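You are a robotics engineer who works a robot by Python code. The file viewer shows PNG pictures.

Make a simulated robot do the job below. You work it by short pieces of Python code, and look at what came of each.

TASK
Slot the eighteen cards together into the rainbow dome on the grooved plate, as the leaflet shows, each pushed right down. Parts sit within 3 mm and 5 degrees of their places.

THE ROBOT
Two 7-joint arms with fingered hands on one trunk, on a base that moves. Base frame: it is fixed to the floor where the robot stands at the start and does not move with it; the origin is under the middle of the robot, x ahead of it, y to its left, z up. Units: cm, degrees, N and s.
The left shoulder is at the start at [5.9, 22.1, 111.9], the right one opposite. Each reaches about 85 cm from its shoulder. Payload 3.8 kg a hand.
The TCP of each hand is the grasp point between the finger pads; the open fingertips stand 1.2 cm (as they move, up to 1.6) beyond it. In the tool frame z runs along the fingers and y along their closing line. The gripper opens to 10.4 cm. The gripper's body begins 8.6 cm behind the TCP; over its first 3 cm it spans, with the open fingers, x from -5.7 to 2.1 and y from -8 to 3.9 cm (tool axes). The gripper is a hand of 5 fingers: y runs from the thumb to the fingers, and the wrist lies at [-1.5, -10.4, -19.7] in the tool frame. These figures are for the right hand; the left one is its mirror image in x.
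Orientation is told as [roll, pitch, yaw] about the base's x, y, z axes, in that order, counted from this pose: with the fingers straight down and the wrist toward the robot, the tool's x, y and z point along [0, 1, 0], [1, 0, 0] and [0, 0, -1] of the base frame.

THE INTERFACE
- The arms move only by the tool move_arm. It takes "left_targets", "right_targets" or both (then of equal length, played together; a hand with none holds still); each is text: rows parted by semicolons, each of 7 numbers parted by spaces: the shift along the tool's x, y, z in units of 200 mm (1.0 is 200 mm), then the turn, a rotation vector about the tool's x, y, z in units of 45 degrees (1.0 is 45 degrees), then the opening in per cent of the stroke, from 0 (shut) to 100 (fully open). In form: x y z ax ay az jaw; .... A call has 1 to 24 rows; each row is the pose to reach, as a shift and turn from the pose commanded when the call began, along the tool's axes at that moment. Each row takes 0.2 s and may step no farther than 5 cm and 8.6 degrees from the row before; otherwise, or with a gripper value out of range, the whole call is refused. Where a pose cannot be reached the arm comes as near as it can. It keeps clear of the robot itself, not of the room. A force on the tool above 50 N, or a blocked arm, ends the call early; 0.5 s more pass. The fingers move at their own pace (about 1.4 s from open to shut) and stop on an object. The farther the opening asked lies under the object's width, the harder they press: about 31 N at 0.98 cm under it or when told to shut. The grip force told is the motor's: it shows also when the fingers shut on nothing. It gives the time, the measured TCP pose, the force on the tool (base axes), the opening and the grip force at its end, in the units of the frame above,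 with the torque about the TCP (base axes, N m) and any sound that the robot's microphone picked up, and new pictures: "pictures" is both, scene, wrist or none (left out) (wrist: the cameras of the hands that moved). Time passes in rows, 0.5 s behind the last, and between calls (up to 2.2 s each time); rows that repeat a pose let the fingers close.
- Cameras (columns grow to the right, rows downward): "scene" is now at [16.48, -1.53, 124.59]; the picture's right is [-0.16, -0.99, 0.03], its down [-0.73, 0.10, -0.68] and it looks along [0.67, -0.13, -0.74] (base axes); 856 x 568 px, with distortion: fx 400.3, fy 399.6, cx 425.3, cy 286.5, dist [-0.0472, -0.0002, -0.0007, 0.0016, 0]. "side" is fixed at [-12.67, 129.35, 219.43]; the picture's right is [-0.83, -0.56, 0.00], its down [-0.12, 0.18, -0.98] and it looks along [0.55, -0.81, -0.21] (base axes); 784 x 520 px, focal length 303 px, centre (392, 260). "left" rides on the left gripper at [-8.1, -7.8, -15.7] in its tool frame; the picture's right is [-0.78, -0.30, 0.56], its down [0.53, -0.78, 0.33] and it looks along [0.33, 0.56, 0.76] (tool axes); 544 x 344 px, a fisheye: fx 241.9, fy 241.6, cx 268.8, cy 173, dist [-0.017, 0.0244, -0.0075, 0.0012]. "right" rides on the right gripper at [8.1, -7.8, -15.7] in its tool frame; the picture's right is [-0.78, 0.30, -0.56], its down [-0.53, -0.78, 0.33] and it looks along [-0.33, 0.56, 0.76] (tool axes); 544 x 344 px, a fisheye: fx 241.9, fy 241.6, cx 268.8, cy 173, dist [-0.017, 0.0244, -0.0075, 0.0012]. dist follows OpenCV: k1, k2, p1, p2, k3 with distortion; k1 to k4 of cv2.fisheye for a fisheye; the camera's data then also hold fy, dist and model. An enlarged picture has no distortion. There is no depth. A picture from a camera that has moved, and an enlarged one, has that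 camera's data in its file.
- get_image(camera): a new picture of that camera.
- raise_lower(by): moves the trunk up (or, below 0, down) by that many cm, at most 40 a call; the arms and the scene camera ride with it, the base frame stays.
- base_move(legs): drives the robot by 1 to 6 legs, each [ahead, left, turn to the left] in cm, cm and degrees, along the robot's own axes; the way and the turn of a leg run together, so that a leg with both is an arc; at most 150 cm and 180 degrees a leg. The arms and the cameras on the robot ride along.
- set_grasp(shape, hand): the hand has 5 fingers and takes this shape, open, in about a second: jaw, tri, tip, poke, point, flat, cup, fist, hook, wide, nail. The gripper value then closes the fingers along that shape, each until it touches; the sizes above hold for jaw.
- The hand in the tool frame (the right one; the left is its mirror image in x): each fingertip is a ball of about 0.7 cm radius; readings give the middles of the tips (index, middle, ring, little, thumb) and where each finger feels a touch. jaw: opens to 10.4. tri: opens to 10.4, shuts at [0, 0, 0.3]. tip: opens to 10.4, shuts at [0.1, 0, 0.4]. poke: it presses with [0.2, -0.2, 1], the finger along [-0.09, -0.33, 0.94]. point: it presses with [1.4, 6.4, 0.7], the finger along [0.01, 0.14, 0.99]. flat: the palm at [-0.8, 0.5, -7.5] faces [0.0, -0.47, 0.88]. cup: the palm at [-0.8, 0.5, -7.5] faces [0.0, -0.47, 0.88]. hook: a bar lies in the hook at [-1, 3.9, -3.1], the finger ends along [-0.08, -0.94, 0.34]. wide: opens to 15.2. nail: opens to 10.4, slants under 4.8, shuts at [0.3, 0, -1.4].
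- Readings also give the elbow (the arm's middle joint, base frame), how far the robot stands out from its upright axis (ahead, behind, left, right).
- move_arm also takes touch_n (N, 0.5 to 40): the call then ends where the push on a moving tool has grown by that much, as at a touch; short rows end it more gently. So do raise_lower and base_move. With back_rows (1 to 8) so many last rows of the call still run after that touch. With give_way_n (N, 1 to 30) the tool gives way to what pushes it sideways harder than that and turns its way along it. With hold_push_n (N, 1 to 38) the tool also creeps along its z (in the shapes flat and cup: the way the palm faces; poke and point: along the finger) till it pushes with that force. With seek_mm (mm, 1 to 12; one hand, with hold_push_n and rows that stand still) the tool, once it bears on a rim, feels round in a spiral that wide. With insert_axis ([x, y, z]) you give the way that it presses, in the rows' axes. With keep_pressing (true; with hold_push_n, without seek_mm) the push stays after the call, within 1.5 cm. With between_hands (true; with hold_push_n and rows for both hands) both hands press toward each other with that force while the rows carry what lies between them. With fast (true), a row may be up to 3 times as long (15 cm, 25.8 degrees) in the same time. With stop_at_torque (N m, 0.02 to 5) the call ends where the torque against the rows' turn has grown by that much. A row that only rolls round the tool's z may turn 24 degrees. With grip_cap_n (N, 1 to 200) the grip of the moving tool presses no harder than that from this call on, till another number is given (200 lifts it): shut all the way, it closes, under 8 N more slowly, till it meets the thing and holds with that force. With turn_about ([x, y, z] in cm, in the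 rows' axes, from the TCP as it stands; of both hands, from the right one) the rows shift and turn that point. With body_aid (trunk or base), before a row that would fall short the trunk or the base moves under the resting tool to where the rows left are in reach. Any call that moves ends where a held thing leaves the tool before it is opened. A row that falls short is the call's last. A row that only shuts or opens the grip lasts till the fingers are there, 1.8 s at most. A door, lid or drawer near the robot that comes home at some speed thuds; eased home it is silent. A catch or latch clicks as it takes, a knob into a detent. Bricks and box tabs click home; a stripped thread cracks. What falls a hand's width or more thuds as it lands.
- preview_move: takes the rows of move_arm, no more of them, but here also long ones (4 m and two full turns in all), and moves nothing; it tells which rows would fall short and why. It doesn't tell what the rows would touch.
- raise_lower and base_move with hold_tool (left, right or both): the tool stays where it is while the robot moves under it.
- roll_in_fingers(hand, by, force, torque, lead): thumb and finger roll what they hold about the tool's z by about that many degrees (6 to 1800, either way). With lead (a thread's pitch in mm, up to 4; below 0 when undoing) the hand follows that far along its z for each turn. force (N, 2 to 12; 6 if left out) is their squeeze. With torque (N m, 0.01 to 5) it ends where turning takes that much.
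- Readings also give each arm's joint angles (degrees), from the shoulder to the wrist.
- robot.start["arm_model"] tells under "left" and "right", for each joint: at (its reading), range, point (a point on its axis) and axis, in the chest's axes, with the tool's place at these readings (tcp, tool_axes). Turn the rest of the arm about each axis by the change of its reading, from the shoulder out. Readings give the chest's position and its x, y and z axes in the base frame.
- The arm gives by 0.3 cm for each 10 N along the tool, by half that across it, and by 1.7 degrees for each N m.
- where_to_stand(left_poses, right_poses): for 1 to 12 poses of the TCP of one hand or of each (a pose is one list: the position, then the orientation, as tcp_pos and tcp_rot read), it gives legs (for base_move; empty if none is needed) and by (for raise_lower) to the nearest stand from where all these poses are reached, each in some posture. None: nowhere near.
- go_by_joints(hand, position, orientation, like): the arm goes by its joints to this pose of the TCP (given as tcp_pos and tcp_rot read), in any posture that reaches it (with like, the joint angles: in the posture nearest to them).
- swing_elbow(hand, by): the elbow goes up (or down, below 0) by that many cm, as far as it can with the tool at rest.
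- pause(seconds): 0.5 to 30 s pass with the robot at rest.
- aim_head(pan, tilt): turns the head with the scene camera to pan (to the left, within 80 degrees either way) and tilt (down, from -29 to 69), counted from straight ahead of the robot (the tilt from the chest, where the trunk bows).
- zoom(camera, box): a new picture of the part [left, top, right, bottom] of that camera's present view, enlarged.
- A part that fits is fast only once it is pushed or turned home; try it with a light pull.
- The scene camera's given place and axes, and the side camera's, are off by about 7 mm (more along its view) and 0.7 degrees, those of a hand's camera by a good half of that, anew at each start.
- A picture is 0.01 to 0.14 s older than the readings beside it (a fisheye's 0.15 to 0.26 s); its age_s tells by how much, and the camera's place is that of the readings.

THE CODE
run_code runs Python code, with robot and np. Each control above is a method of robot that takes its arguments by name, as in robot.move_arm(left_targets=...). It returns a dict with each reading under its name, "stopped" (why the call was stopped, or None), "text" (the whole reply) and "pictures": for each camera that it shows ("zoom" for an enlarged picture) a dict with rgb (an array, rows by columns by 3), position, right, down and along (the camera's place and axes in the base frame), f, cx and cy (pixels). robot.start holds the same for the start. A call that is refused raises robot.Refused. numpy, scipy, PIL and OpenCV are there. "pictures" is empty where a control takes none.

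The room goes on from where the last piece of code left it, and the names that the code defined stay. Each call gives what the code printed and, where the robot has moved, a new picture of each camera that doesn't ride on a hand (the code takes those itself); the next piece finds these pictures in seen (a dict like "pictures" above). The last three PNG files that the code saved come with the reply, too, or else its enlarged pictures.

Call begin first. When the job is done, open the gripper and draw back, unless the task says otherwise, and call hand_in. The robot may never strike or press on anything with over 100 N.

Request:
begin()

```text
The code runs in /workdir/runs/start0.
time_s: 0.0
left_tcp_pos: [47.42, 19.0, 109.84]
left_tcp_rot: [0.0, 0.0, -0.2]
left_contact_force: [0.2, -0.1, -0.3]
left_moment: [0.01, -0.02, 0.01]
left_finger_gap: 10.36
left_grasp_force: 0.0
left_shape: jaw
left_fingertips: [[-0.6, 5.7, 0.27], [1.11, 5.86, 0.4], [2.88, 6.05, -0.04], [4.31, 5.7, -1.89], [-0.01, -5.92, 0.16]]
left_joint angles: [78.4, 45.0, -31.4, 121.2, 60.4, -115.2, 48.9]
left_elbow: [27.27, 41.97, 106.53]
right_tcp_pos: [41.1, -26.9, 111.81]
right_tcp_rot: [0.0, -0.1, -0.1]
right_contact_force: [0.2, -0.5, 0.1]
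right_moment: [0.03, 0.0, -0.04]
right_finger_gap: 10.36
right_grasp_force: 0.0
right_shape: jaw
right_fingertips: [[0.63, 5.82, 0.38], [-1.04, 5.94, 0.35], [-2.83, 5.86, -0.03], [-4.32, 5.72, -1.84], [0.08, -5.86, 0.25]]
right_joint angles: [73.7, 68.2, -19.6, 128.9, -100.1, 108.9, -134.0]
right_elbow: [17.76, -48.79, 109.33]
trunk travel left (down, up): [-20.0, 25.6]
robot x, y, heading: [0.06, 0.23, -0.2]
stands out: [55.0, 31.6, 49.5, 56.7]
chest position: [2.08, 0.06, 112.55]
chest axes: [[0.9851, 0.0, -0.1722], [0.0, 1.0, 0.0], [0.1722, 0.0, 0.9851]]
head pan, tilt: [-9.4, 37.6]
at 0 s; pictures: scene, side
```

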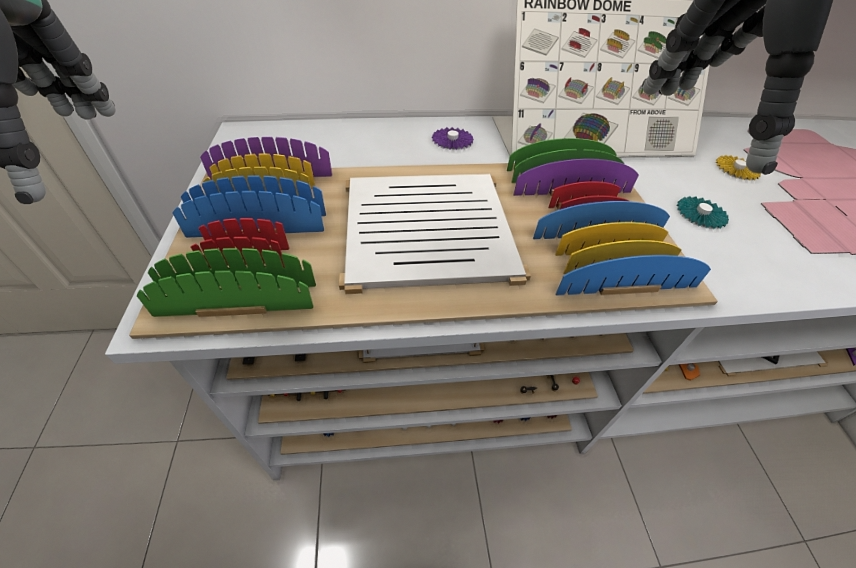

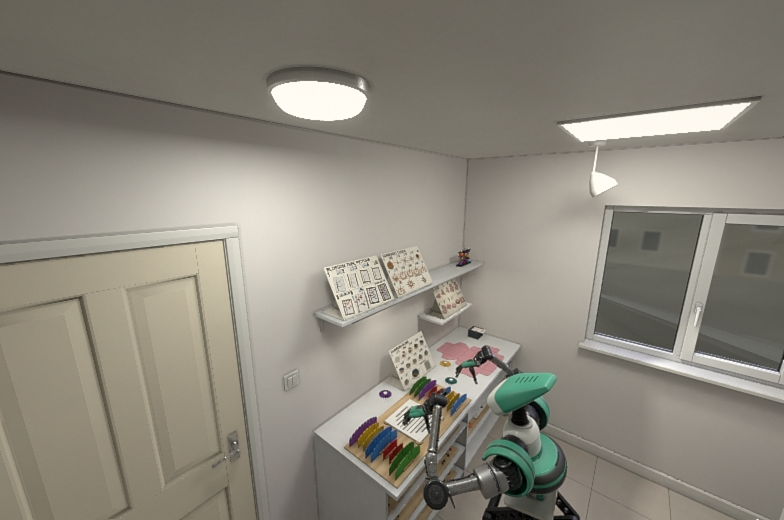

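```python
import cv2, json
from PIL import Image
print(robot.start.keys())
print({k:(v if k!='rgb' else v.shape) for k,v in robot.start['pictures']['scene'].items()})
print(robot.start['arm_model'])
def save(p,name):
    Image.fromarray(p['rgb'] if isinstance(p,dict) else p).save(name)
r=robot.zoom(camera='scene',box=[500,0,720,165]); save(r['pictures']['zoom'],'a.png')
print({k:(v if k!='rgb' else v.shape) for k,v in r['pictures']['zoom'].items()})
r=robot.zoom(camera='scene',box=[120,125,360,335]); save(r['pictures']['zoom'],'b.png')
r=robot.zoom(camera='scene',box=[490,125,730,315]); save(r['pictures']['zoom'],'c.png')
```

```text
dict_keys(['stopped', 'text', 'time_s', 'left_tcp_pos', 'left_tcp_rot', 'left_contact_force', 'left_moment', 'left_finger_gap', 'left_grasp_force', 'left_shape', 'left_fingertips', 'left_joint angles', 'left_elbow', 'right_tcp_pos', 'right_tcp_rot', 'right_contact_force', 'right_moment', 'right_finger_gap', 'right_grasp_force', 'right_shape', 'right_fingertips', 'right_joint angles', 'right_elbow', 'trunk travel left (down, up)', 'robot x, y, heading', 'stands out', 'chest position', 'chest axes', 'head pan, tilt', 'pictures', 'arm_model'])
{'position': array([ 16.48,  -1.53, 124.59]), 'right': array([-0.1613, -0.9865,  0.0282]), 'down': array([-0.7288,  0.0999, -0.6774]), 'along': array([ 0.6654, -0.1298, -0.7351]), 'f': 400.3, 'cx': 425.3, 'cy': 286.5, 'fy': 399.6, 'dist': array([-0.0472, -0.0002, -0.0007,  0.0016,  0.    ]), 'model': 'radial', 'age_s': 0.089, 'rgb': (568, 856, 3)}
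{'left': {'at': [78.43, 44.95, -31.44, 121.24, 60.44, -115.17, 48.89], 'range': [[-66.0, 170.0], [-23.0, 147.0], [-147.0, 147.0], [2.0, 144.0], [-164.0, 164.0], [-115.0, 115.0], [-172.0, 172.0]], 'point': [[3.97, 15.21, 0.02], [3.97, 22.11, 0.02], [10.04, 28.3, -1.22], [25.79, 41.65, -1.87], [29.36, 35.72, 6.55], [31.49, 20.5, 22.73], [35.5, 20.5, 18.97]], 'axis': [[0.0, -1.0, 0.0], [0.2004, 0.0, 0.9797], [-0.6933, -0.7065, 0.1418], [0.486, -0.6038, -0.6318], [-0.0954, 0.682, -0.7251], [-0.5159, -0.6568, -0.55], [-0.73, 0.001, 0.6835]], 'slides': [False, False, False, False, False, False, False], 'tcp': [45.16, 18.98, 5.09], 'tool_axes': [[0.0014, 1.0, -0.0001], [0.9852, -0.0013, 0.1717], [0.1717, -0.0003, -0.9852]]}, 'right': {'at': [73.73, 68.17, -19.6, 128.92, -100.08, 108.85, -134.05], 'range': [[-66.0, 170.0], [-23.0, 147.0], [-147.0, 147.0], [2.0, 144.0], [-164.0, 164.0], [-115.0, 115.0], [-172.0, 172.0]], 'point': [[3.97, -15.21, 0.02], [3.97, -22.11, 0.02], [7.1, -30.24, -0.89], [16.06, -48.85, -0.6], [20.17, -43.61, 8.04], [24.93, -28.44, 23.68], [28.94, -28.44, 19.92]], 'axis': [[0.0, -1.0, 0.0], [-0.2799, 0.0, -0.96], [0.357, -0.9283, -0.1041], [-0.7456, -0.3503, 0.5669], [0.2135, 0.6803, 0.7012], [-0.4911, 0.6952, -0.525], [0.7303, 0.0, -0.6832]], 'slides': [False, False, False, False, False, False, False], 'tcp': [38.61, -26.94, 6.04], 'tool_axes': [[-0.0001, 1.0, -0.0001], [0.9851, 0.0001, 0.1721], [0.1721, -0.0001, -0.9851]]}}
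{'position': array([ 16.48,  -1.53, 124.59]), 'right': array([-0.1613, -0.9865,  0.0282]), 'down': array([-0.7288,  0.0999, -0.6774]), 'along': array([ 0.6654, -0.1298, -0.7351]), 'f': 1263.3, 'cx': -179.8, 'cy': 954.4, 'age_s': 0.089, 'rgb': (569, 856, 3)}
at 0 s; pictures: a.png, b.png, c.png
```

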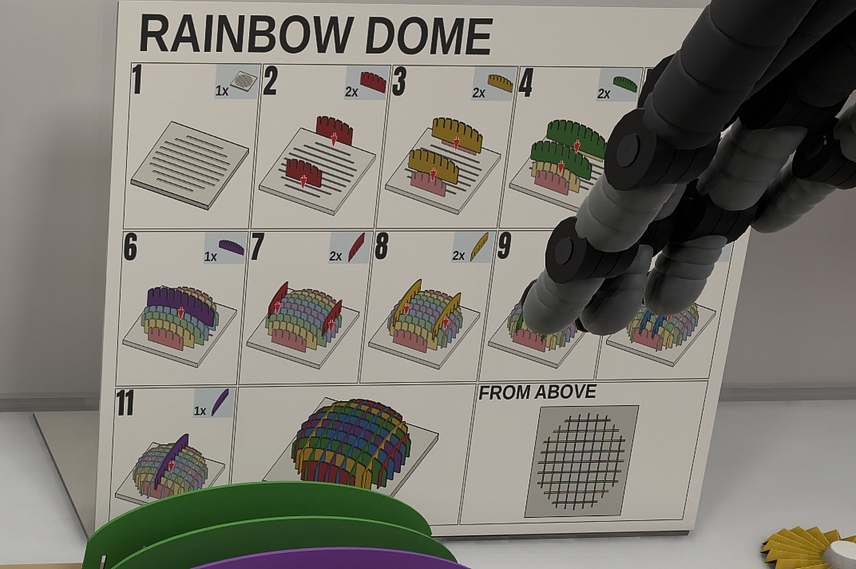

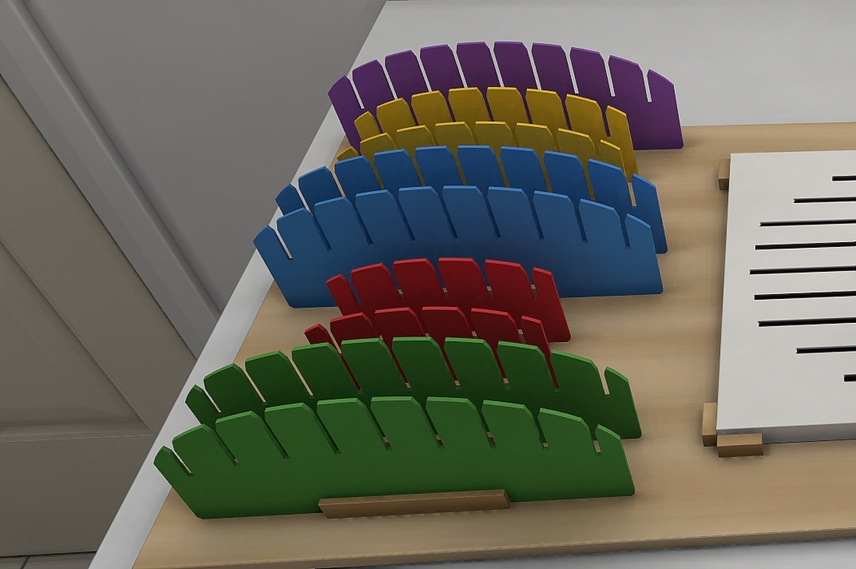

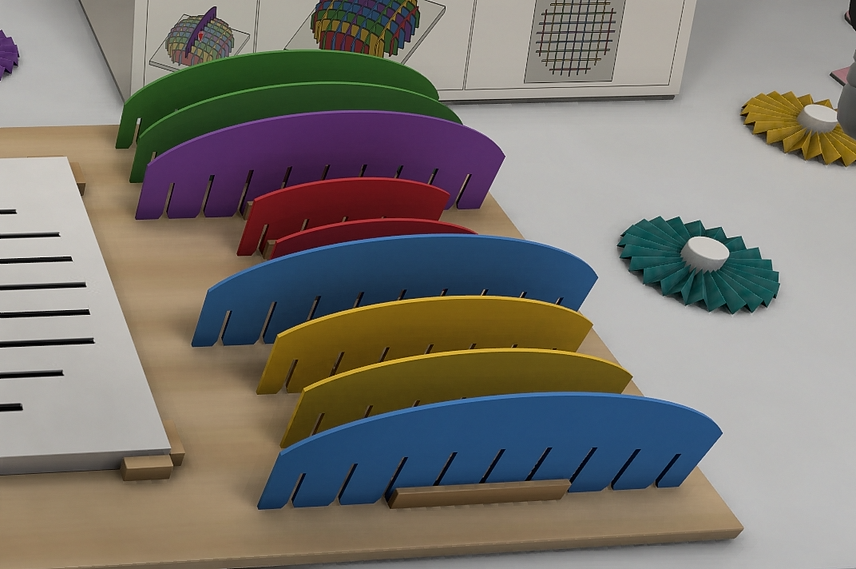

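```python
from scipy.spatial.transform import Rotation as Rot
import time, pickle, os
np.set_printoptions(precision=2, suppress=True, linewidth=160)
R0=np.array([[0,1,0],[1,0,0],[0,0,-1.]]).T
def rpy2R(rpy): return Rot.from_euler('xyz',rpy,degrees=True).as_matrix()@R0
def R2rpy(R): return Rot.from_matrix(R@R0.T).as_euler('xyz',degrees=True)
S={'last':robot.start}
def upd(r):
    S['last']=dict(S['last']); S['last'].update(r); return r
def pose(h):
    r=S['last']; return np.array(r[h+'_tcp_pos'],float), rpy2R(r[h+'_tcp_rot'])
r=robot.pause(seconds=0.5); print(r['text'])
r=robot.move_arm(right_targets="-0.2 -0.05 -0.1 0 0 0 100; -0.4 -0.1 -0.2 0 0 0 100; -0.6 -0.15 -0.3 0 0 0 100",pictures='both'); upd(r); print(r['text'])
save(r['pictures']['right'],'a.png')
r=robot.aim_head(pan=-25,tilt=25); upd(r); print(r['text'])
```

```text
time_s: 0.5
left_tcp_pos: [47.42, 19.01, 109.83]
left_tcp_rot: [0.0, 0.1, -0.2]
left_contact_force: [0.0, 0.4, 0.1]
left_mean force: [-0.1, -0.12, -0.13]
left_moment: [0.01, -0.02, -0.04]
left_finger_gap: 10.36
left_grasp_force: 0.2
left_shape: jaw
left_fingertips: [[-0.6, 5.7, 0.27], [1.11, 5.86, 0.4], [2.88, 6.05, -0.04], [4.31, 5.7, -1.89], [-0.01, -5.92, 0.16]]
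left_joint angles: [78.4, 45.0, -31.4, 121.2, 60.4, -115.2, 48.9]
left_elbow: [27.27, 41.97, 106.53]
right_tcp_pos: [41.09, -26.91, 111.81]
right_tcp_rot: [0.0, -0.1, -0.1]
right_contact_force: [-0.3, -0.3, 0.7]
right_mean force: [-0.04, -0.09, 0.18]
right_moment: [-0.01, -0.03, 0.02]
right_finger_gap: 10.36
right_grasp_force: 0.0
right_shape: jaw
right_fingertips: [[0.63, 5.82, 0.38], [-1.04, 5.94, 0.35], [-2.83, 5.86, -0.03], [-4.32, 5.72, -1.84], [0.08, -5.86, 0.25]]
right_joint angles: [73.7, 68.2, -19.6, 128.9, -100.1, 108.9, -134.1]
right_elbow: [17.76, -48.79, 109.33]
trunk travel left (down, up): [-20.0, 25.6]
robot x, y, heading: [0.06, 0.23, -0.2]
stands out: [55.0, 31.6, 49.5, 56.7]
chest position: [2.08, 0.06, 112.55]
chest axes: [[0.9851, 0.0, -0.1721], [0.0, 1.0, 0.0], [0.1721, 0.0, 0.9851]]
head pan, tilt: [-9.4, 37.6]
time_s: 1.7
left_tcp_pos: [47.47, 18.93, 109.8]
left_tcp_rot: [0.0, 0.1, -0.2]
left_contact_force: [-0.5, -0.4, -0.1]
left_moment: [0.01, 0.01, 0.02]
left_finger_gap: 10.36
left_grasp_force: 0.1
left_shape: jaw
left_fingertips: [[-0.6, 5.7, 0.27], [1.11, 5.86, 0.4], [2.88, 6.05, -0.04], [4.31, 5.7, -1.89], [-0.01, -5.92, 0.16]]
left_joint angles: [78.5, 44.9, -31.5, 121.2, 60.5, -115.2, 48.9]
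left_elbow: [26.99, 41.66, 106.33]
right_tcp_pos: [38.13, -38.91, 117.78]
right_tcp_rot: [0.1, 0.0, 0.0]
right_contact_force: [0.9, -0.9, -0.4]
right_moment: [-0.02, 0.01, -0.01]
right_finger_gap: 10.39
right_grasp_force: 0.1
right_shape: jaw
right_fingertips: [[0.63, 5.82, 0.38], [-1.04, 5.94, 0.35], [-2.83, 5.86, -0.03], [-4.32, 5.72, -1.84], [0.08, -5.86, 0.25]]
right_joint angles: [67.8, 94.8, -10.6, 115.4, -81.3, 97.3, -155.3]
right_elbow: [5.88, -51.23, 115.43]
right joints allow a turn about the tool's z of: [20.0, -10.0]
trunk travel left (down, up): [-20.0, 25.6]
robot x, y, heading: [0.06, 0.23, -0.2]
stands out: [55.1, 31.6, 49.5, 57.9]
chest position: [2.06, 0.05, 112.58]
chest axes: [[0.9849, 0.0001, -0.1731], [-0.0001, 1.0, 0.0], [0.1731, 0.0, 0.9849]]
head pan, tilt: [-9.4, 37.6]
time_s: 2.9
left_tcp_pos: [47.42, 18.91, 109.85]
left_tcp_rot: [0.0, 0.1, -0.2]
left_contact_force: [0.8, -0.2, -0.5]
left_moment: [-0.03, 0.0, 0.0]
left_finger_gap: 10.36
left_grasp_force: 0.1
left_shape: jaw
left_fingertips: [[-0.6, 5.7, 0.27], [1.11, 5.86, 0.4], [2.88, 6.05, -0.04], [4.31, 5.7, -1.89], [-0.01, -5.92, 0.16]]
left_joint angles: [78.5, 44.9, -31.5, 121.2, 60.4, -115.2, 48.9]
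left_elbow: [26.99, 41.66, 106.33]
right_tcp_pos: [38.08, -38.9, 117.78]
right_tcp_rot: [0.0, -0.1, -0.1]
right_contact_force: [0.0, -0.2, -0.4]
right_moment: [0.01, 0.03, 0.0]
right_finger_gap: 10.39
right_grasp_force: 0.0
right_shape: jaw
right_fingertips: [[0.63, 5.82, 0.38], [-1.04, 5.94, 0.35], [-2.83, 5.86, -0.03], [-4.32, 5.72, -1.84], [0.08, -5.86, 0.25]]
right_joint angles: [67.8, 94.7, -10.6, 115.5, -81.5, 97.4, -155.2]
right_elbow: [5.71, -51.17, 115.63]
trunk travel left (down, up): [-20.0, 25.6]
robot x, y, heading: [0.06, 0.23, -0.2]
stands out: [55.0, 31.6, 49.5, 57.9]
chest position: [2.0, -0.08, 112.59]
chest axes: [[0.985, 0.0, -0.1725], [0.0, 1.0, 0.0001], [0.1725, -0.0001, 0.985]]
head pan, tilt: [-25.0, 25.0]
at 3 s; pictures: scene, side, a.png
```

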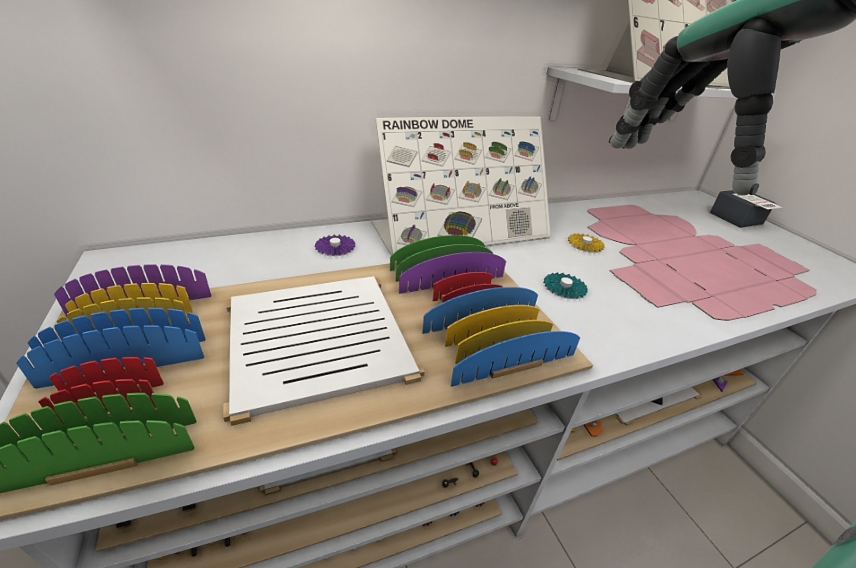

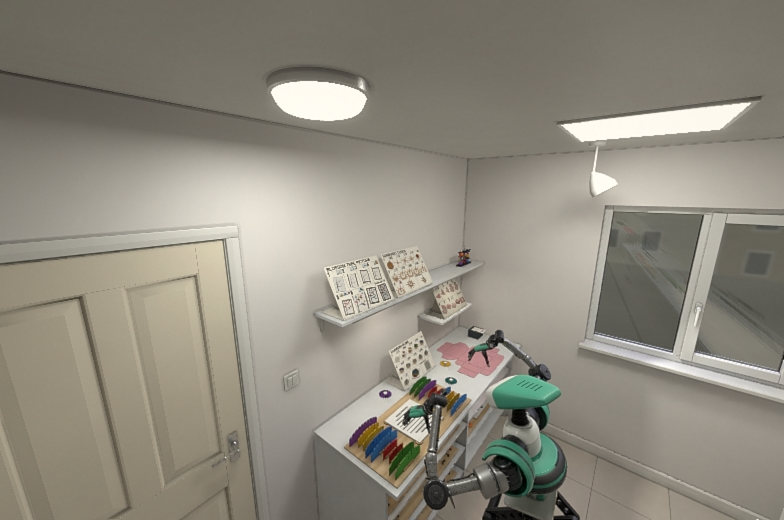

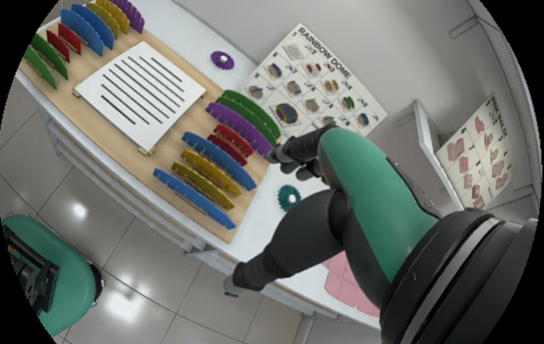

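```python
views=[robot.start['pictures']['scene'],seen['scene']]
r=robot.zoom(camera='scene',box=[375,112,555,250]); save(r['pictures']['zoom'],'a.png')
r=robot.zoom(camera='scene',box=[430,195,550,250]); save(r['pictures']['zoom'],'b.png')
r=robot.zoom(camera='scene',box=[210,265,440,430]); save(r['pictures']['zoom'],'c.png'); zB=r['pictures']['zoom']
print({k:v for k,v in zB.items() if k!='rgb'})
```

```text
{'position': array([ 16.7 ,  -4.22, 126.68]), 'right': array([-0.42, -0.91,  0.07]), 'down': array([-0.53,  0.18, -0.83]), 'along': array([ 0.74, -0.38, -0.56]), 'f': 1346.1, 'cx': 774.3, 'cy': 73.2, 'age_s': 0.077}
at 3 s; pictures: a.png, b.png, c.png
```

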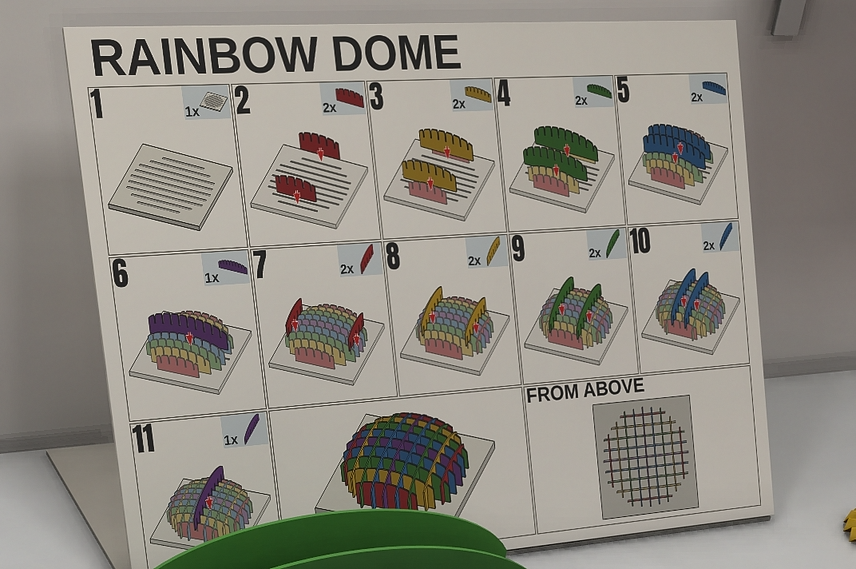

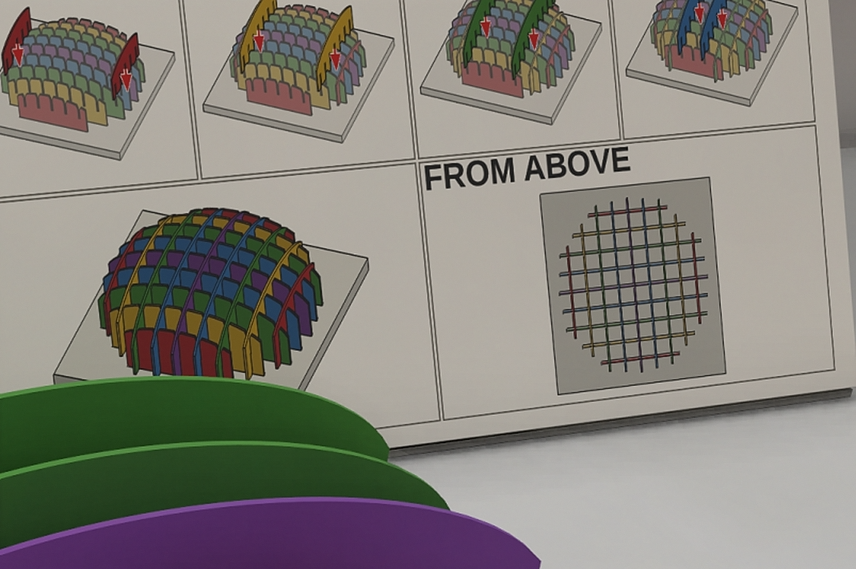

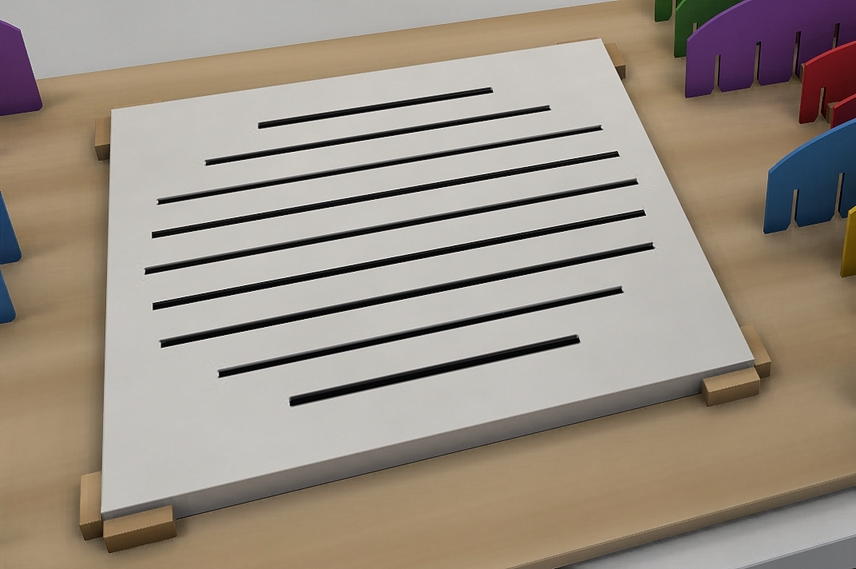

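```python
lib = r'''
import numpy as np, cv2
from PIL import Image
from scipy.spatial.transform import Rotation as Rot
def camR(p):
    M=np.array([p['right'],p['down'],p['along']],float).T
    U,_,Vt=np.linalg.svd(M); return U@Vt
def proj(p,X):
    X=np.atleast_2d(np.array(X,float)); c=(X-np.array(p['position']))@camR(p)
    f=p['f']; fy=p.get('fy',f); m=p.get('model')
    x=c[:,0]/c[:,2]; y=c[:,1]/c[:,2]
    if m=='radial':
        k1,k2,p1,p2,k3=p['dist']; r2=x*x+y*y; d=1+k1*r2+k2*r2**2+k3*r2**3
        x,y=x*d+2*p1*x*y+p2*(r2+2*x*x), y*d+p1*(r2+2*y*y)+2*p2*x*y
    elif m is not None:
        k=p['dist']; r=np.hypot(c[:,0],c[:,1])+1e-12; th=np.arctan2(r,c[:,2])
        td=th*(1+k[0]*th**2+k[1]*th**4+k[2]*th**6+k[3]*th**8); x=c[:,0]/r*td; y=c[:,1]/r*td
    return np.stack([f*x+p['cx'],fy*y+p['cy']],1)
def ray(p,uv):
    uv=np.atleast_2d(np.array(uv,float)); f=p['f']; fy=p.get('fy',f); m=p.get('model')
    K=np.array([[f,0,p['cx']],[0,fy,p['cy']],[0,0,1.]])
    if m=='radial':
        n=cv2.undistortPoints(uv[:,None],K,np.array(p['dist'],float))[:,0]; d=np.c_[n,np.ones(len(n))]
    elif m is not None:
        x=(uv[:,0]-p['cx'])/f; y=(uv[:,1]-p['cy'])/fy; td=np.hypot(x,y)+1e-12; th=td.copy(); k=p['dist']
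        for _ in range(20): th=td/(1+k[0]*th**2+k[1]*th**4+k[2]*th**6+k[3]*th**8)
        d=np.stack([x/td*np.sin(th),y/td*np.sin(th),np.cos(th)],1)
    else: d=np.c_[(uv[:,0]-p['cx'])/f,(uv[:,1]-p['cy'])/fy,np.ones(len(uv))]
    d=d@camR(p).T; return d/np.linalg.norm(d,axis=1)[:,None]
def onz(p,uv,z):
    d=ray(p,uv); o=np.array(p['position'],float); return o+d*((z-o[2])/d[:,2])[:,None]
def onplane(p,uv,P,n):
    d=ray(p,uv); o=np.array(p['position'],float); return o+d*(((np.array(P)-o)@n)/(d@n))[:,None]
def tri(obs):
    A=np.zeros((3,3)); b=np.zeros(3)
    for p,uv in obs:
        d=ray(p,uv)[0]; M=np.eye(3)-np.outer(d,d); A+=M; b+=M@np.array(p['position'])
    X=np.linalg.solve(A,b)
    return X,[float(np.linalg.norm(np.cross(ray(p,uv)[0],X-np.array(p['position'])))) for p,uv in obs]
'''
open('lib.py','w').write(lib); exec(lib)
r=robot.get_image(camera='right'); pr=r['pictures']['right']
print({k:v for k,v in pr.items() if k!='rgb'})
r=robot.zoom(camera='right',box=[60,30,220,165]); zR=r['pictures']['zoom']; save(zR,'a.png')
print({k:v for k,v in zR.items() if k!='rgb'},zR['rgb'].shape)
r=robot.get_image(camera='left'); pl=r['pictures']['left']; save(pl,'b.png')
for a,b in [((111,109),(144,41)),((601,39),(206,77)),((754,362),(147,151)),((103,515),(73,88))]:
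    print(tri([(zB,a),(pr,b)]))
```

```text
{'position': array([ 30.31, -30.67, 133.46]), 'right': array([ 0.3 , -0.78,  0.56]), 'down': array([-0.78, -0.53, -0.33]), 'along': array([ 0.55, -0.33, -0.76]), 'f': 241.9, 'cx': 268.8, 'cy': 173.0, 'fy': 241.6, 'dist': array([-0.02,  0.02, -0.01,  0.  ]), 'model': 'fisheye', 'age_s': 0.23}
{'position': array([ 30.31, -30.67, 133.46]), 'right': array([ 0.3 , -0.78,  0.56]), 'down': array([-0.78, -0.53, -0.33]), 'along': array([ 0.55, -0.33, -0.76]), 'f': 448.4, 'cx': 635.6, 'cy': 497.5, 'age_s': 0.23} (544, 544, 3)
(array([82.21,  0.24, 82.48]), [0.7051811602721123, 0.7051811602721273])
(array([ 77.93, -24.24,  86.3 ]), [1.1066123129721313, 1.1066123129721561])
(array([ 52.78, -23.44,  84.16]), [0.19366402290413307, 0.19366402290414061])
(array([55.19,  2.08, 83.21]), [0.14099114026154702, 0.1409911402615531])
at 3 s; pictures: a.png, b.png
```

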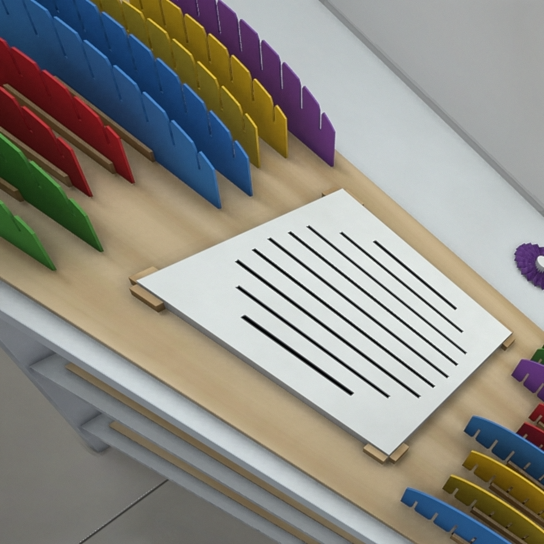

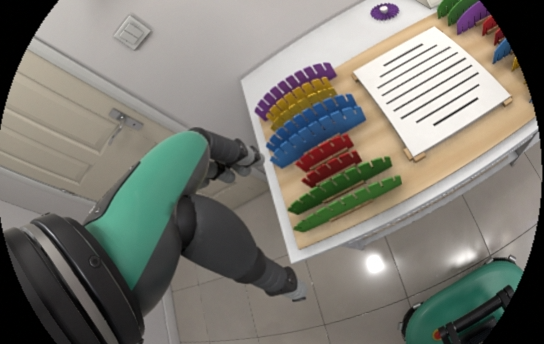

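```python
r=robot.zoom(camera='left',box=[345,15,520,170]); zL=r['pictures']['zoom']; save(zL,'a.png')
for a,b in [((111,109),(343,189)),((601,39),(513,335)),((754,362),(388,454)),((103,515),(137,285))]:
    print(tri([(zB,a),(zR,b)]))
s0=views[0]
for nm,uv in [('plate',[(350,178),(491,174),(525,274),(345,285)]),]:
    print(nm,onz(s0,uv,84))
```

```text
(array([81.46,  0.23, 83.08]), [0.6098531772478365, 0.6098531772478373])
(array([ 78.56, -25.72,  83.82]), [0.8283854700958646, 0.8283854700958627])
(array([ 52.84, -23.54,  83.99]), [0.2683977501900499, 0.2683977501900517])
(array([55.22,  1.99, 82.89]), [0.36003935206700355, 0.36003935206700244])
plate [[ 81.86   0.64  84.  ]
 [ 80.1  -25.66  84.  ]
 [ 53.69 -23.3   84.  ]
 [ 55.     2.22  84.  ]]
at 3 s; pictures: a.png
```

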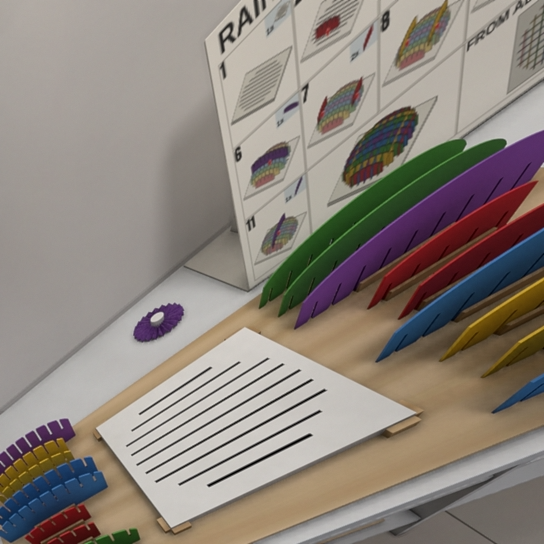

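```python
for nm,uv in [('Lrack',[(156,316),(313,309),(316,286),(290,249),(324,231),(327,215),(332,176)]),('Rrack',[(556,295),(697,286),(564,273),(556,256),(533,239),(549,208),(514,195),(512,182),(507,170)]),('board',[(132,336),(716,299)])]:
    print(nm,onz(s0,uv,82.6))
print('table',onz(s0,[(107,354),(856,312),(222,122)],81.4))
AM=robot.start['arm_model']
def fk(h,q):
    m=AM[h]; T=np.eye(4); pts=[]
    for i in range(7):
        a=np.array(m['axis'][i]); a=a/np.linalg.norm(a); p=np.array(m['point'][i])
        pts.append((T@np.r_[p,1])[:3])
        R=Rot.from_rotvec(a*np.radians(q[i]-m['at'][i])).as_matrix()
        Ti=np.eye(4); Ti[:3,:3]=R; Ti[:3,3]=p-R@p; T=T@Ti
    return (T@np.r_[m['tcp'],1])[:3], T[:3,:3]@np.array(m['tool_axes']).T, np.array(pts)
def chest():
    r=S['last']; return np.array(r['chest position']), np.array(r['chest axes']).T
c,C=chest()
p,R,pts=fk('right',S['last']['right_joint angles']); print(c+C@p, R2rpy(C@R), c+C@pts[3])
from scipy.optimize import least_squares
def ik(h,P,R,c,C,q0,wm=0.02):
    lo,hi=np.array(AM[h]['range']).T; mid=(lo+hi)/2; half=(hi-lo)/2
    Pl=C.T@(np.array(P)-c); Rl=C.T@R
    def f(q):
        p,Rq,_=fk(h,q)
        return np.r_[p-Pl, np.degrees(Rot.from_matrix(Rq@Rl.T).as_rotvec())*0.5, wm*10*((q-mid)/half)**3]
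    s=least_squares(f,np.clip(q0,lo+1,hi-1),bounds=(lo,hi))
    return s.x, np.linalg.norm(s.fun[:6]), np.min(np.minimum(s.x-lo,hi-s.x))
ql=robot.start['left_joint angles']; qr=robot.start['right_joint angles']
for dx,dy,dz in [(0,0,0),(6,-10,0),(6,-10,10),(6,-10,20)]:
    print('---',dx,dy,dz)
    for h,P,yaw in [('left',(53,19,88),-4.5),('left',(81,17,88),-4.5),('left',(58,-11,88),-4.5),('left',(77,-12,88),-4.5),('right',(48,-39,88),-4.5),('right',(77,-42,88),-4.5),('right',(68,-3,88),85.5),('right',(66,-20,88),85.5)]:
        q,e,m=ik(h,P,rpy2R([0,0,yaw]),c+np.array([dx,dy,dz]),C,ql if h=='left' else qr)
        print(h,P,yaw,q.round(0),round(e,2),round(m))
```

```text
Lrack [[54.06 27.61 82.6 ]
 [52.46  6.75 82.6 ]
 [56.69  6.43 82.6 ]
 [65.16 10.6  82.6 ]
 [68.86  5.42 82.6 ]
 [73.09  4.96 82.6 ]
 [85.26  4.09 82.6 ]]
Rrack [[ 50.33 -27.1   82.6 ]
 [ 49.04 -49.26  82.6 ]
 [ 54.38 -30.01  82.6 ]
 [ 58.12 -30.23  82.6 ]
 [ 62.49 -28.01  82.6 ]
 [ 70.27 -33.82  82.6 ]
 [ 74.87 -28.78  82.6 ]
 [ 79.09 -29.76  82.6 ]
 [ 83.38 -30.1   82.6 ]]
board [[ 51.04  29.82  82.6 ]
 [ 46.25 -50.56  82.6 ]]
table [[ 49.49  33.08  81.4 ]
 [ 41.33 -73.44  81.4 ]
 [114.61  30.19  81.4 ]]
[ 38.06 -38.88 117.83] [ 0.04  0.02 -0.01] [  5.89 -51.34 115.37]
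--- 0 0 0
left (53, 19, 88) -4.5 [ 78.  62. -73. 118.  50. -70.  55.] 0.0 26
left (81, 17, 88) -4.5 [ 91.   1. -35.  11.  34. -51.   1.] 2.26 9
left (58, -11, 88) -4.5 [ 93.   5. -89.  78.  48. -76.  73.] 0.0 28
left (77, -12, 88) -4.5 [ 91. -22. -57.  11.  32. -51.  35.] 5.38 1
right (48, -39, 88) -4.5 [ -19.   81.   26.  120. -119.   59. -144.] 0.0 24
right (77, -42, 88) -4.5 [  98.   36.  -98.   34.  -90.   44. -172.] 2.8 0
right (68, -3, 88) 85.5 [ 107.    4. -147.   30. -164.  -63.  -93.] 5.53 0
right (66, -20, 88) 85.5 [ 128.   38. -147.   99. -111.    4. -172.] 18.31 0
--- 6 -10 0
left (53, 19, 88) -4.5 [ 50.  85. -47. 128.  58. -59.  45.] 0.0 16
left (81, 17, 88) -4.5 [ 84.  29. -60.  46.  59. -59.   9.] 0.0 44
left (58, -11, 88) -4.5 [ 95.  28. -92. 107.  48. -79.  80.] 0.0 36
left (77, -12, 88) -4.5 [ 90.   3. -78.  48.  50. -64.  45.] 0.0 26
right (48, -39, 88) -4.5 [  10.  107.  -13.  140. -127.   50. -107.] 0.0 4
right (77, -42, 88) -4.5 [  98.   45.  -95.   64. -107.   51. -149.] 0.0 23
right (68, -3, 88) 85.5 [ 121.   13. -129.   90.  -90.   15. -172.] 12.45 0
right (66, -20, 88) 85.5 [ 133.   29. -147.  106.  -99.    4. -172.] 13.82 0
--- 6 -10 10
left (53, 19, 88) -4.5 [ 33.  79. -45. 122.  41. -50.  49.] 0.0 22
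left (81, 17, 88) -4.5 [ 76.  22. -55.  35.  55. -48.   3.] 0.0 33
left (58, -11, 88) -4.5 [ 72.  26. -83. 102.  29. -78.  74.] 0.0 37
left (77, -12, 88) -4.5 [ 81.  -2. -77.  38.  43. -53.  44.] 0.0 21
right (48, -39, 88) -4.5 [  33.   87.  -51.  133. -149.   54. -109.] 0.0 11
right (77, -42, 88) -4.5 [  89.   41.  -98.   57. -109.   40. -147.] 0.0 25
right (68, -3, 88) 85.5 [ 115.    5. -142.   83.  -90.    2. -172.] 11.26 0
right (66, -20, 88) 85.5 [ 109.   19. -147.   60. -164.  -45. -109.] 5.29 0
--- 6 -10 20
left (53, 19, 88) -4.5 [ 22.  67. -43. 111.  28. -44.  49.] 0.0 33
left (81, 17, 88) -4.5 [ 73.  10. -43.  11.  52. -33. -12.] 1.52 9
left (58, -11, 88) -4.5 [ 49.  20. -70.  91.  11. -70.  64.] 0.0 43
left (77, -12, 88) -4.5 [ 74. -14. -72.  11.  38. -36.  36.] 1.28 9
right (48, -39, 88) -4.5 [   1.   65.  -27.  121. -164.   52. -120.] 0.01 0
right (77, -42, 88) -4.5 [  79.   30.  -98.   38. -103.   29. -155.] 0.0 17
right (68, -3, 88) 85.5 [  90.   -6. -147.   34. -164.  -39.  -99.] 4.32 0
right (66, -20, 88) 85.5 [  94.   14. -147.   46. -164.  -45. -112.] 3.36 0
at 3 s; pictures: none, as the robot has not moved
```

```python
print('base edge',onz(pl,[(403,322),(420,297),(460,270),(505,256),(520,265)],15)); print(onz(pl,[(403,322),(420,297),(460,270),(505,256),(520,265)],25))
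print('cab',onz(s0,[(275,478),(582,452)],0))
rng=np.random.default_rng(0)
def ikm(h,P,R,c,C,n=10):
    lo,hi=np.array(AM[h]['range']).T; out=[]
    for i in range(n):
        q0=np.array([60,40,-50,90,50,-70,50])+rng.normal(size=7)*np.array([30,20,40,20,80,60,80])
        q,e,m=ik(h,P,R,c,C,q0)
        if e<0.1 and not any(np.abs(q-o[0]).max()<25 for o in out): out.append((q,m))
    return sorted(out,key=lambda o:-o[1])
for dx,dy,dz in [(9,-12,5)]:
    print('---',dx,dy,dz)
    for h,P,yaw in [('right',(48,-39,88),-4.5),('right',(83,-42,88),-4.5),('right',(68,-3,88),85.5),('right',(66,-20,88),85.5),('left',(68,-3,88),-94.5),('left',(66,-20,88),-94.5)]:
        for q,m in ikm(h,P,rpy2R([0,0,yaw]),c+np.array([dx,dy,dz]),C):
            print(h,P,yaw,q.round(0),round(m), (c+np.array([dx,dy,dz])+C@fk(h,q)[2][3]).round())
```

```text
base edge [[ 16.89  26.23  15.  ]
 [ 23.81  15.41  15.  ]
 [ 25.15  -4.78  15.  ]
 [ 18.51 -25.31  15.  ]
 [ 10.91 -29.74  15.  ]]
[[ 18.94  24.83  25.  ]
 [ 25.23  14.99  25.  ]
 [ 26.45  -3.38  25.  ]
 [ 20.41 -22.05  25.  ]
 [ 13.49 -26.08  25.  ]]
cab [[ 59.34  32.9   -0.  ]
 [ 52.87 -60.73   0.  ]]
--- 9 -12 5
right (48, -39, 88) -4.5 [ 21.  95. -34. 144.  36. -58.  75.] 0 [ 17. -63. 118.]
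right (83, -42, 88) -4.5 [ 77.  31. -58.  49.  51. -56.  20.] 47 [ 40. -47. 108.]
right (83, -42, 88) -4.5 [101. -16. 112.  49.  98.  42. 141.] 7 [ 44. -29. 116.]
right (68, -3, 88) 85.5 [ 89.   7. -87.  52. -73.  58. 131.] 30 [ 44. -35. 111.]
right (68, -3, 88) 85.5 [ 81.   5. -70.  52.  91. -65. -48.] 28 [ 43. -34. 108.]
right (66, -20, 88) 85.5 [ 73.  33. -64.  76.  95. -70. -53.] 45 [ 39. -48. 106.]
left (68, -3, 88) -94.5 [ 87.  30. -84.  62. -65.  69. 109.] 46 [ 41.  22. 111.]
left (68, -3, 88) -94.5 [ 77.  28. -65.  62. 100. -77. -68.] 38 [ 40.  21. 108.]
left (66, -20, 88) -94.5 [ 88.   9. -86.  55. -70.  62. 123.] 32 [ 44.  12. 111.]
left (66, -20, 88) -94.5 [ 80.   8. -70.  55.  94. -69. -56.] 31 [ 43.  11. 108.]
at 3 s; pictures: none, as the robot has not moved
```

```python
r=upd(robot.base_move(legs=[[0,0,-4.3],[8.5,-7,0]])); print(r['text'])
r=upd(robot.aim_head(pan=0,tilt=38)); print(r['robot x, y, heading'])
```

```text
time_s: 5.1
left_tcp_pos: [56.59, 7.58, 109.88]
left_tcp_rot: [0.0, 0.1, -4.6]
left_contact_force: [0.1, 0.1, 0.7]
left_moment: [0.02, 0.0, -0.01]
left_finger_gap: 10.36
left_grasp_force: 0.1
left_shape: jaw
left_fingertips: [[-0.6, 5.7, 0.27], [1.11, 5.86, 0.4], [2.88, 6.05, -0.04], [4.31, 5.7, -1.89], [-0.01, -5.92, 0.16]]
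left_joint angles: [78.5, 44.9, -31.5, 121.2, 60.4, -115.2, 48.9]
left_elbow: [38.06, 31.63, 106.19]
right_tcp_pos: [42.74, -49.55, 117.76]
right_tcp_rot: [-0.1, 0.1, -4.5]
right_contact_force: [-0.4, 0.4, -1.1]
right_moment: [-0.01, -0.01, -0.01]
right_finger_gap: 10.39
right_grasp_force: 0.2
right_shape: jaw
right_fingertips: [[0.63, 5.82, 0.38], [-1.04, 5.94, 0.35], [-2.83, 5.86, -0.03], [-4.32, 5.72, -1.84], [0.08, -5.86, 0.25]]
right_joint angles: [67.8, 94.8, -10.6, 115.5, -81.5, 97.4, -155.2]
right_elbow: [9.62, -59.3, 115.3]
trunk travel left (down, up): [-20.0, 25.7]
robot x, y, heading: [7.9, -7.69, -4.6]
stands out: [55.1, 36.7, 49.4, 58.0]
chest position: [9.8, -7.83, 112.52]
chest axes: [[0.9819, -0.0763, -0.1736], [0.0776, 0.997, 0.0009], [0.173, -0.0144, 0.9848]]
head pan, tilt: [-25.0, 25.0]
[7.87, -7.66, -4.5]
at 6 s; pictures: scene, side
```

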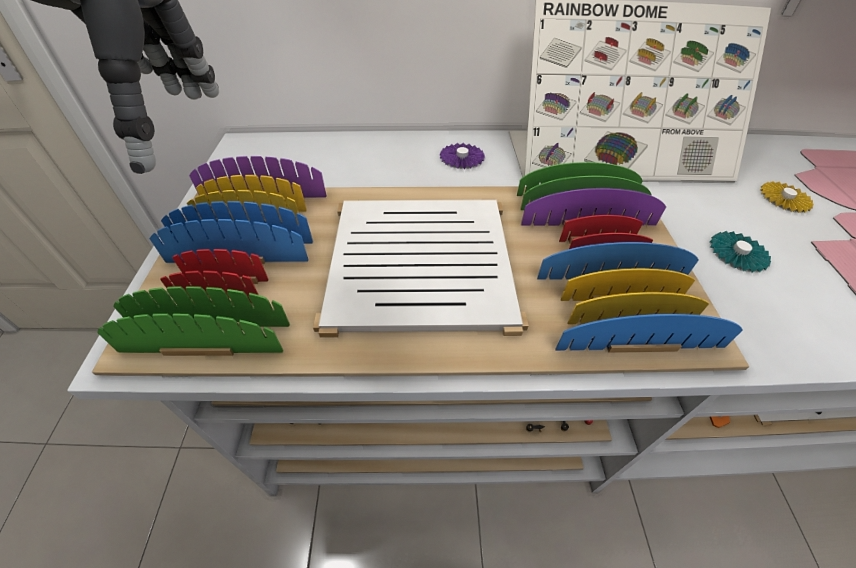

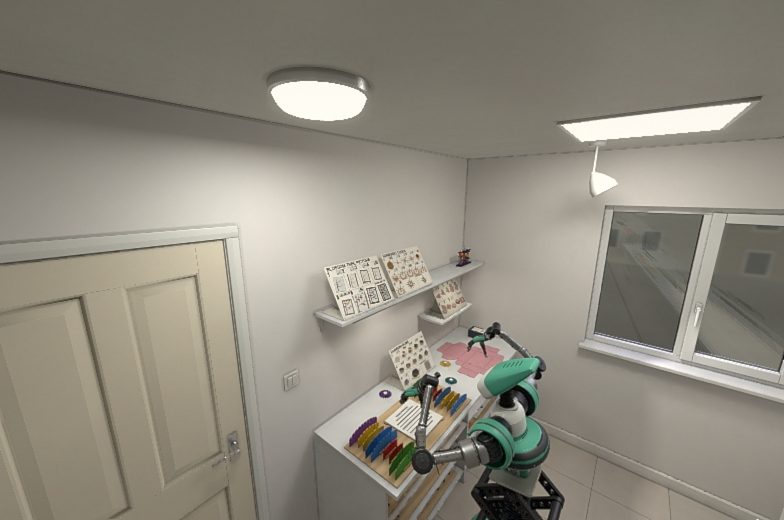

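```python
GR={'left':100,'right':100}
def mkrows(h,wps,grip=None,step=4.0,astep=7.0,start=None):
    P0,Rc=pose(h) if start is None else start
    rows=[]; Pp,Rp=P0,Rc; g=GR[h] if grip is None else grip
    for P,R in wps:
        P=np.array(P,float); R=Rp if R is None else R
        rv=Rot.from_matrix(Rp.T@R).as_rotvec()
        n=max(1,int(np.ceil(np.linalg.norm(P-Pp)/step-1e-9)),int(np.ceil(np.degrees(np.linalg.norm(rv))/astep-1e-9)))
        for i in range(1,n+1):
            t=i/n; Pi=Pp+(P-Pp)*t; Ri=Rp@Rot.from_rotvec(rv*t).as_matrix()
            rows.append(np.r_[Rc.T@(Pi-P0)/20, np.degrees(Rot.from_matrix(Rc.T@Ri).as_rotvec())/45, g])
        Pp,Rp=P,R
    return rows
def rtxt(rows): return '; '.join(' '.join('%.5f'%v for v in r[:6])+' %.2f'%r[6] for r in rows)
def brief(h,r=None):
    r=r or S['last']
    print(h,'t',r['time_s'],'pos',r[h+'_tcp_pos'],'rot',r[h+'_tcp_rot'],'F',r.get(h+'_mean force',r[h+'_contact_force']),'M',r[h+'_moment'],'gap',r[h+'_finger_gap'],'gf',r[h+'_grasp_force'],'stop:',r['stopped'])
def upd(r):
    S['last']=r if 'left_tcp_pos' in r and 'right_tcp_pos' in r else {**S['last'],**r}
    return r
def go(h,P,R=None,grip=None,step=4.0,astep=7.0,hold=0,quiet=False,via=(),**kw):
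    if R is not None and np.ndim(R)==1: R=rpy2R(R)
    if grip is not None: GR[h]=grip
    wps=list(via)+[(P,R)]
    rows=mkrows(h,wps,step=step,astep=astep); rows+= [rows[-1]]*hold
    assert len(rows)<=24,len(rows)
    r=upd(robot.move_arm(**{h+'_targets':rtxt(rows)},**kw))
    if not quiet or r['stopped']: brief(h,r)
    return r
def rel(h,d,**kw):
    P,R=pose(h); return go(h,P+np.array(d,float),**kw)
def prev(h,P,R):
    if np.ndim(R)==1: R=rpy2R(R)
    print(robot.preview_move(**{h+'_targets':rtxt(mkrows(h,[(P,R)],step=10,astep=20))})['text'])
def zoom(cam,box): return robot.zoom(camera=cam,box=[float(b) for b in box])['pictures']['zoom']
def img(cam): return robot.get_image(camera=cam)['pictures'][cam]
try:
    r=upd(robot.go_by_joints(hand='right',position=[52,-38,106],orientation=[0,0,10],like=[70,55,-45,120,60,-100,40])); print(r['text'])
except robot.Refused as e: print('refused',e)
```

```text
time_s: 11.0
left_tcp_pos: [56.52, 7.61, 109.69]
left_tcp_rot: [0.0, 0.1, -4.6]
left_contact_force: [-0.7, -0.2, -0.6]
left_moment: [0.0, 0.02, -0.01]
left_finger_gap: 10.36
left_grasp_force: 0.0
left_shape: jaw
left_fingertips: [[-0.6, 5.7, 0.27], [1.11, 5.86, 0.4], [2.88, 6.05, -0.04], [4.31, 5.7, -1.89], [-0.01, -5.92, 0.16]]
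left_joint angles: [78.6, 44.9, -31.4, 121.2, 60.5, -115.3, 48.9]
left_elbow: [38.23, 31.76, 106.47]
right_tcp_pos: [51.99, -38.09, 105.91]
right_tcp_rot: [-0.1, -0.1, 9.7]
right_contact_force: [0.8, 0.0, 0.0]
right_moment: [0.01, -0.01, 0.0]
right_finger_gap: 10.39
right_grasp_force: 0.0
right_shape: jaw
right_fingertips: [[0.63, 5.82, 0.38], [-1.04, 5.94, 0.35], [-2.86, 5.97, -0.02], [-4.32, 5.72, -1.84], [0.08, -5.86, 0.25]]
right_joint angles: [70.6, 74.8, -31.9, 123.4, 81.2, -86.5, 28.8]
right_elbow: [19.13, -58.33, 109.4]
trunk travel left (down, up): [-20.0, 25.7]
robot x, y, heading: [7.87, -7.66, -4.5]
stands out: [55.0, 36.6, 49.5, 57.4]
chest position: [9.76, -7.79, 112.55]
chest axes: [[0.9819, -0.0764, -0.1733], [0.0776, 0.997, 0.0], [0.1728, -0.0135, 0.9849]]
head pan, tilt: [-0.1, 37.9]
at 11 s; pictures: scene, side
```

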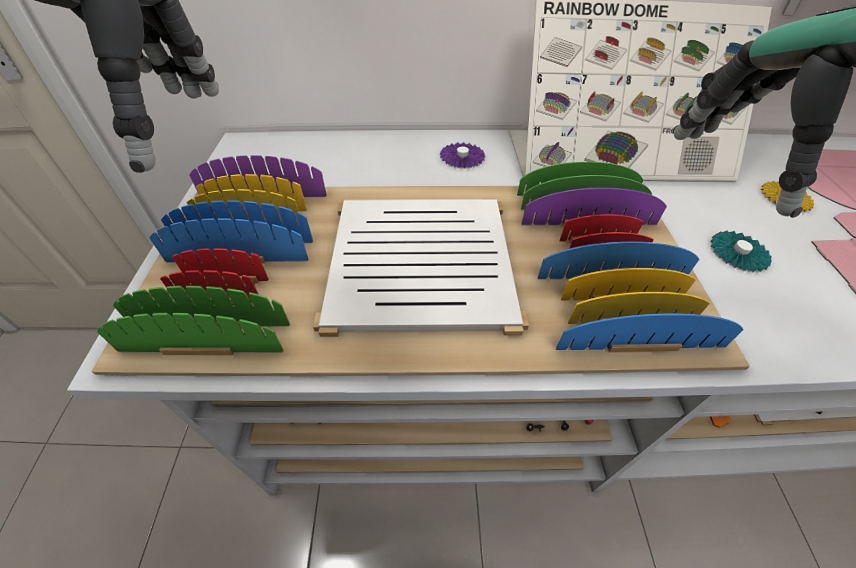

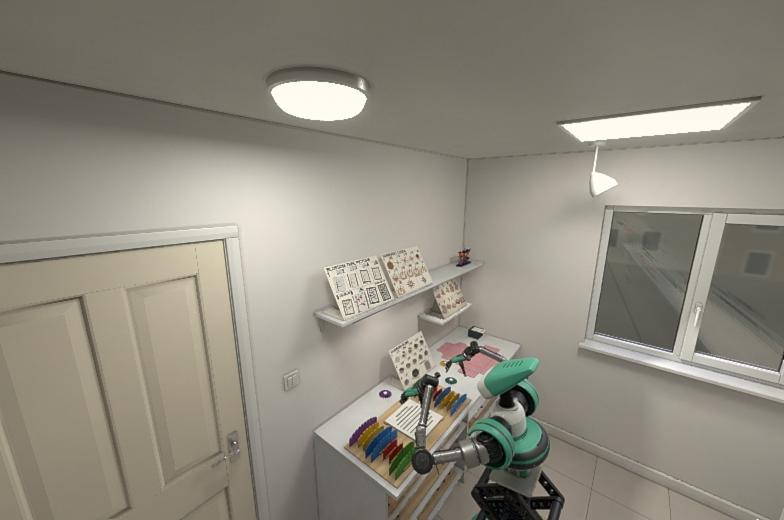

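```python
r=go('left',[66,5,97],[0,0,-4.5],pictures='wrist',hold=2); pl=r['pictures']['left']; save(pl,'a.png')
SZ={'left':(544,344),'right':(544,344),'scene':(856,568)}
def look(cam,X,w,p=None,asp=None):
    p=p or img(cam); uv=proj(p,X).mean(0); W,H=SZ[cam]; hgt=w*(asp or H/W)
    x0=np.clip(uv[0]-w/2,0,W-w); y0=np.clip(uv[1]-hgt/2,0,H-hgt)
    return zoom(cam,[x0,y0,x0+w,y0+hgt])
z=look('left',[58.5,-6,84],90,pl); save(z,'b.png'); print(z['f'],z['rgb'].shape)
z=look('scene',[60,-5,84],130); save(z,'c.png'); print(z['f'],z['rgb'].shape)
```

```text
left t 12.5 pos [66.06, 4.92, 96.98] rot [0.0, 0.1, -4.7] F [0.74, -0.4, -0.33] M [-0.04, -0.04, 0.0] gap 10.36 gf 0.1 stop: None
743.4 (544, 544, 3)
2616.9 (569, 856, 3)
at 13 s; pictures: scene, side, a.png, b.png, c.png
```

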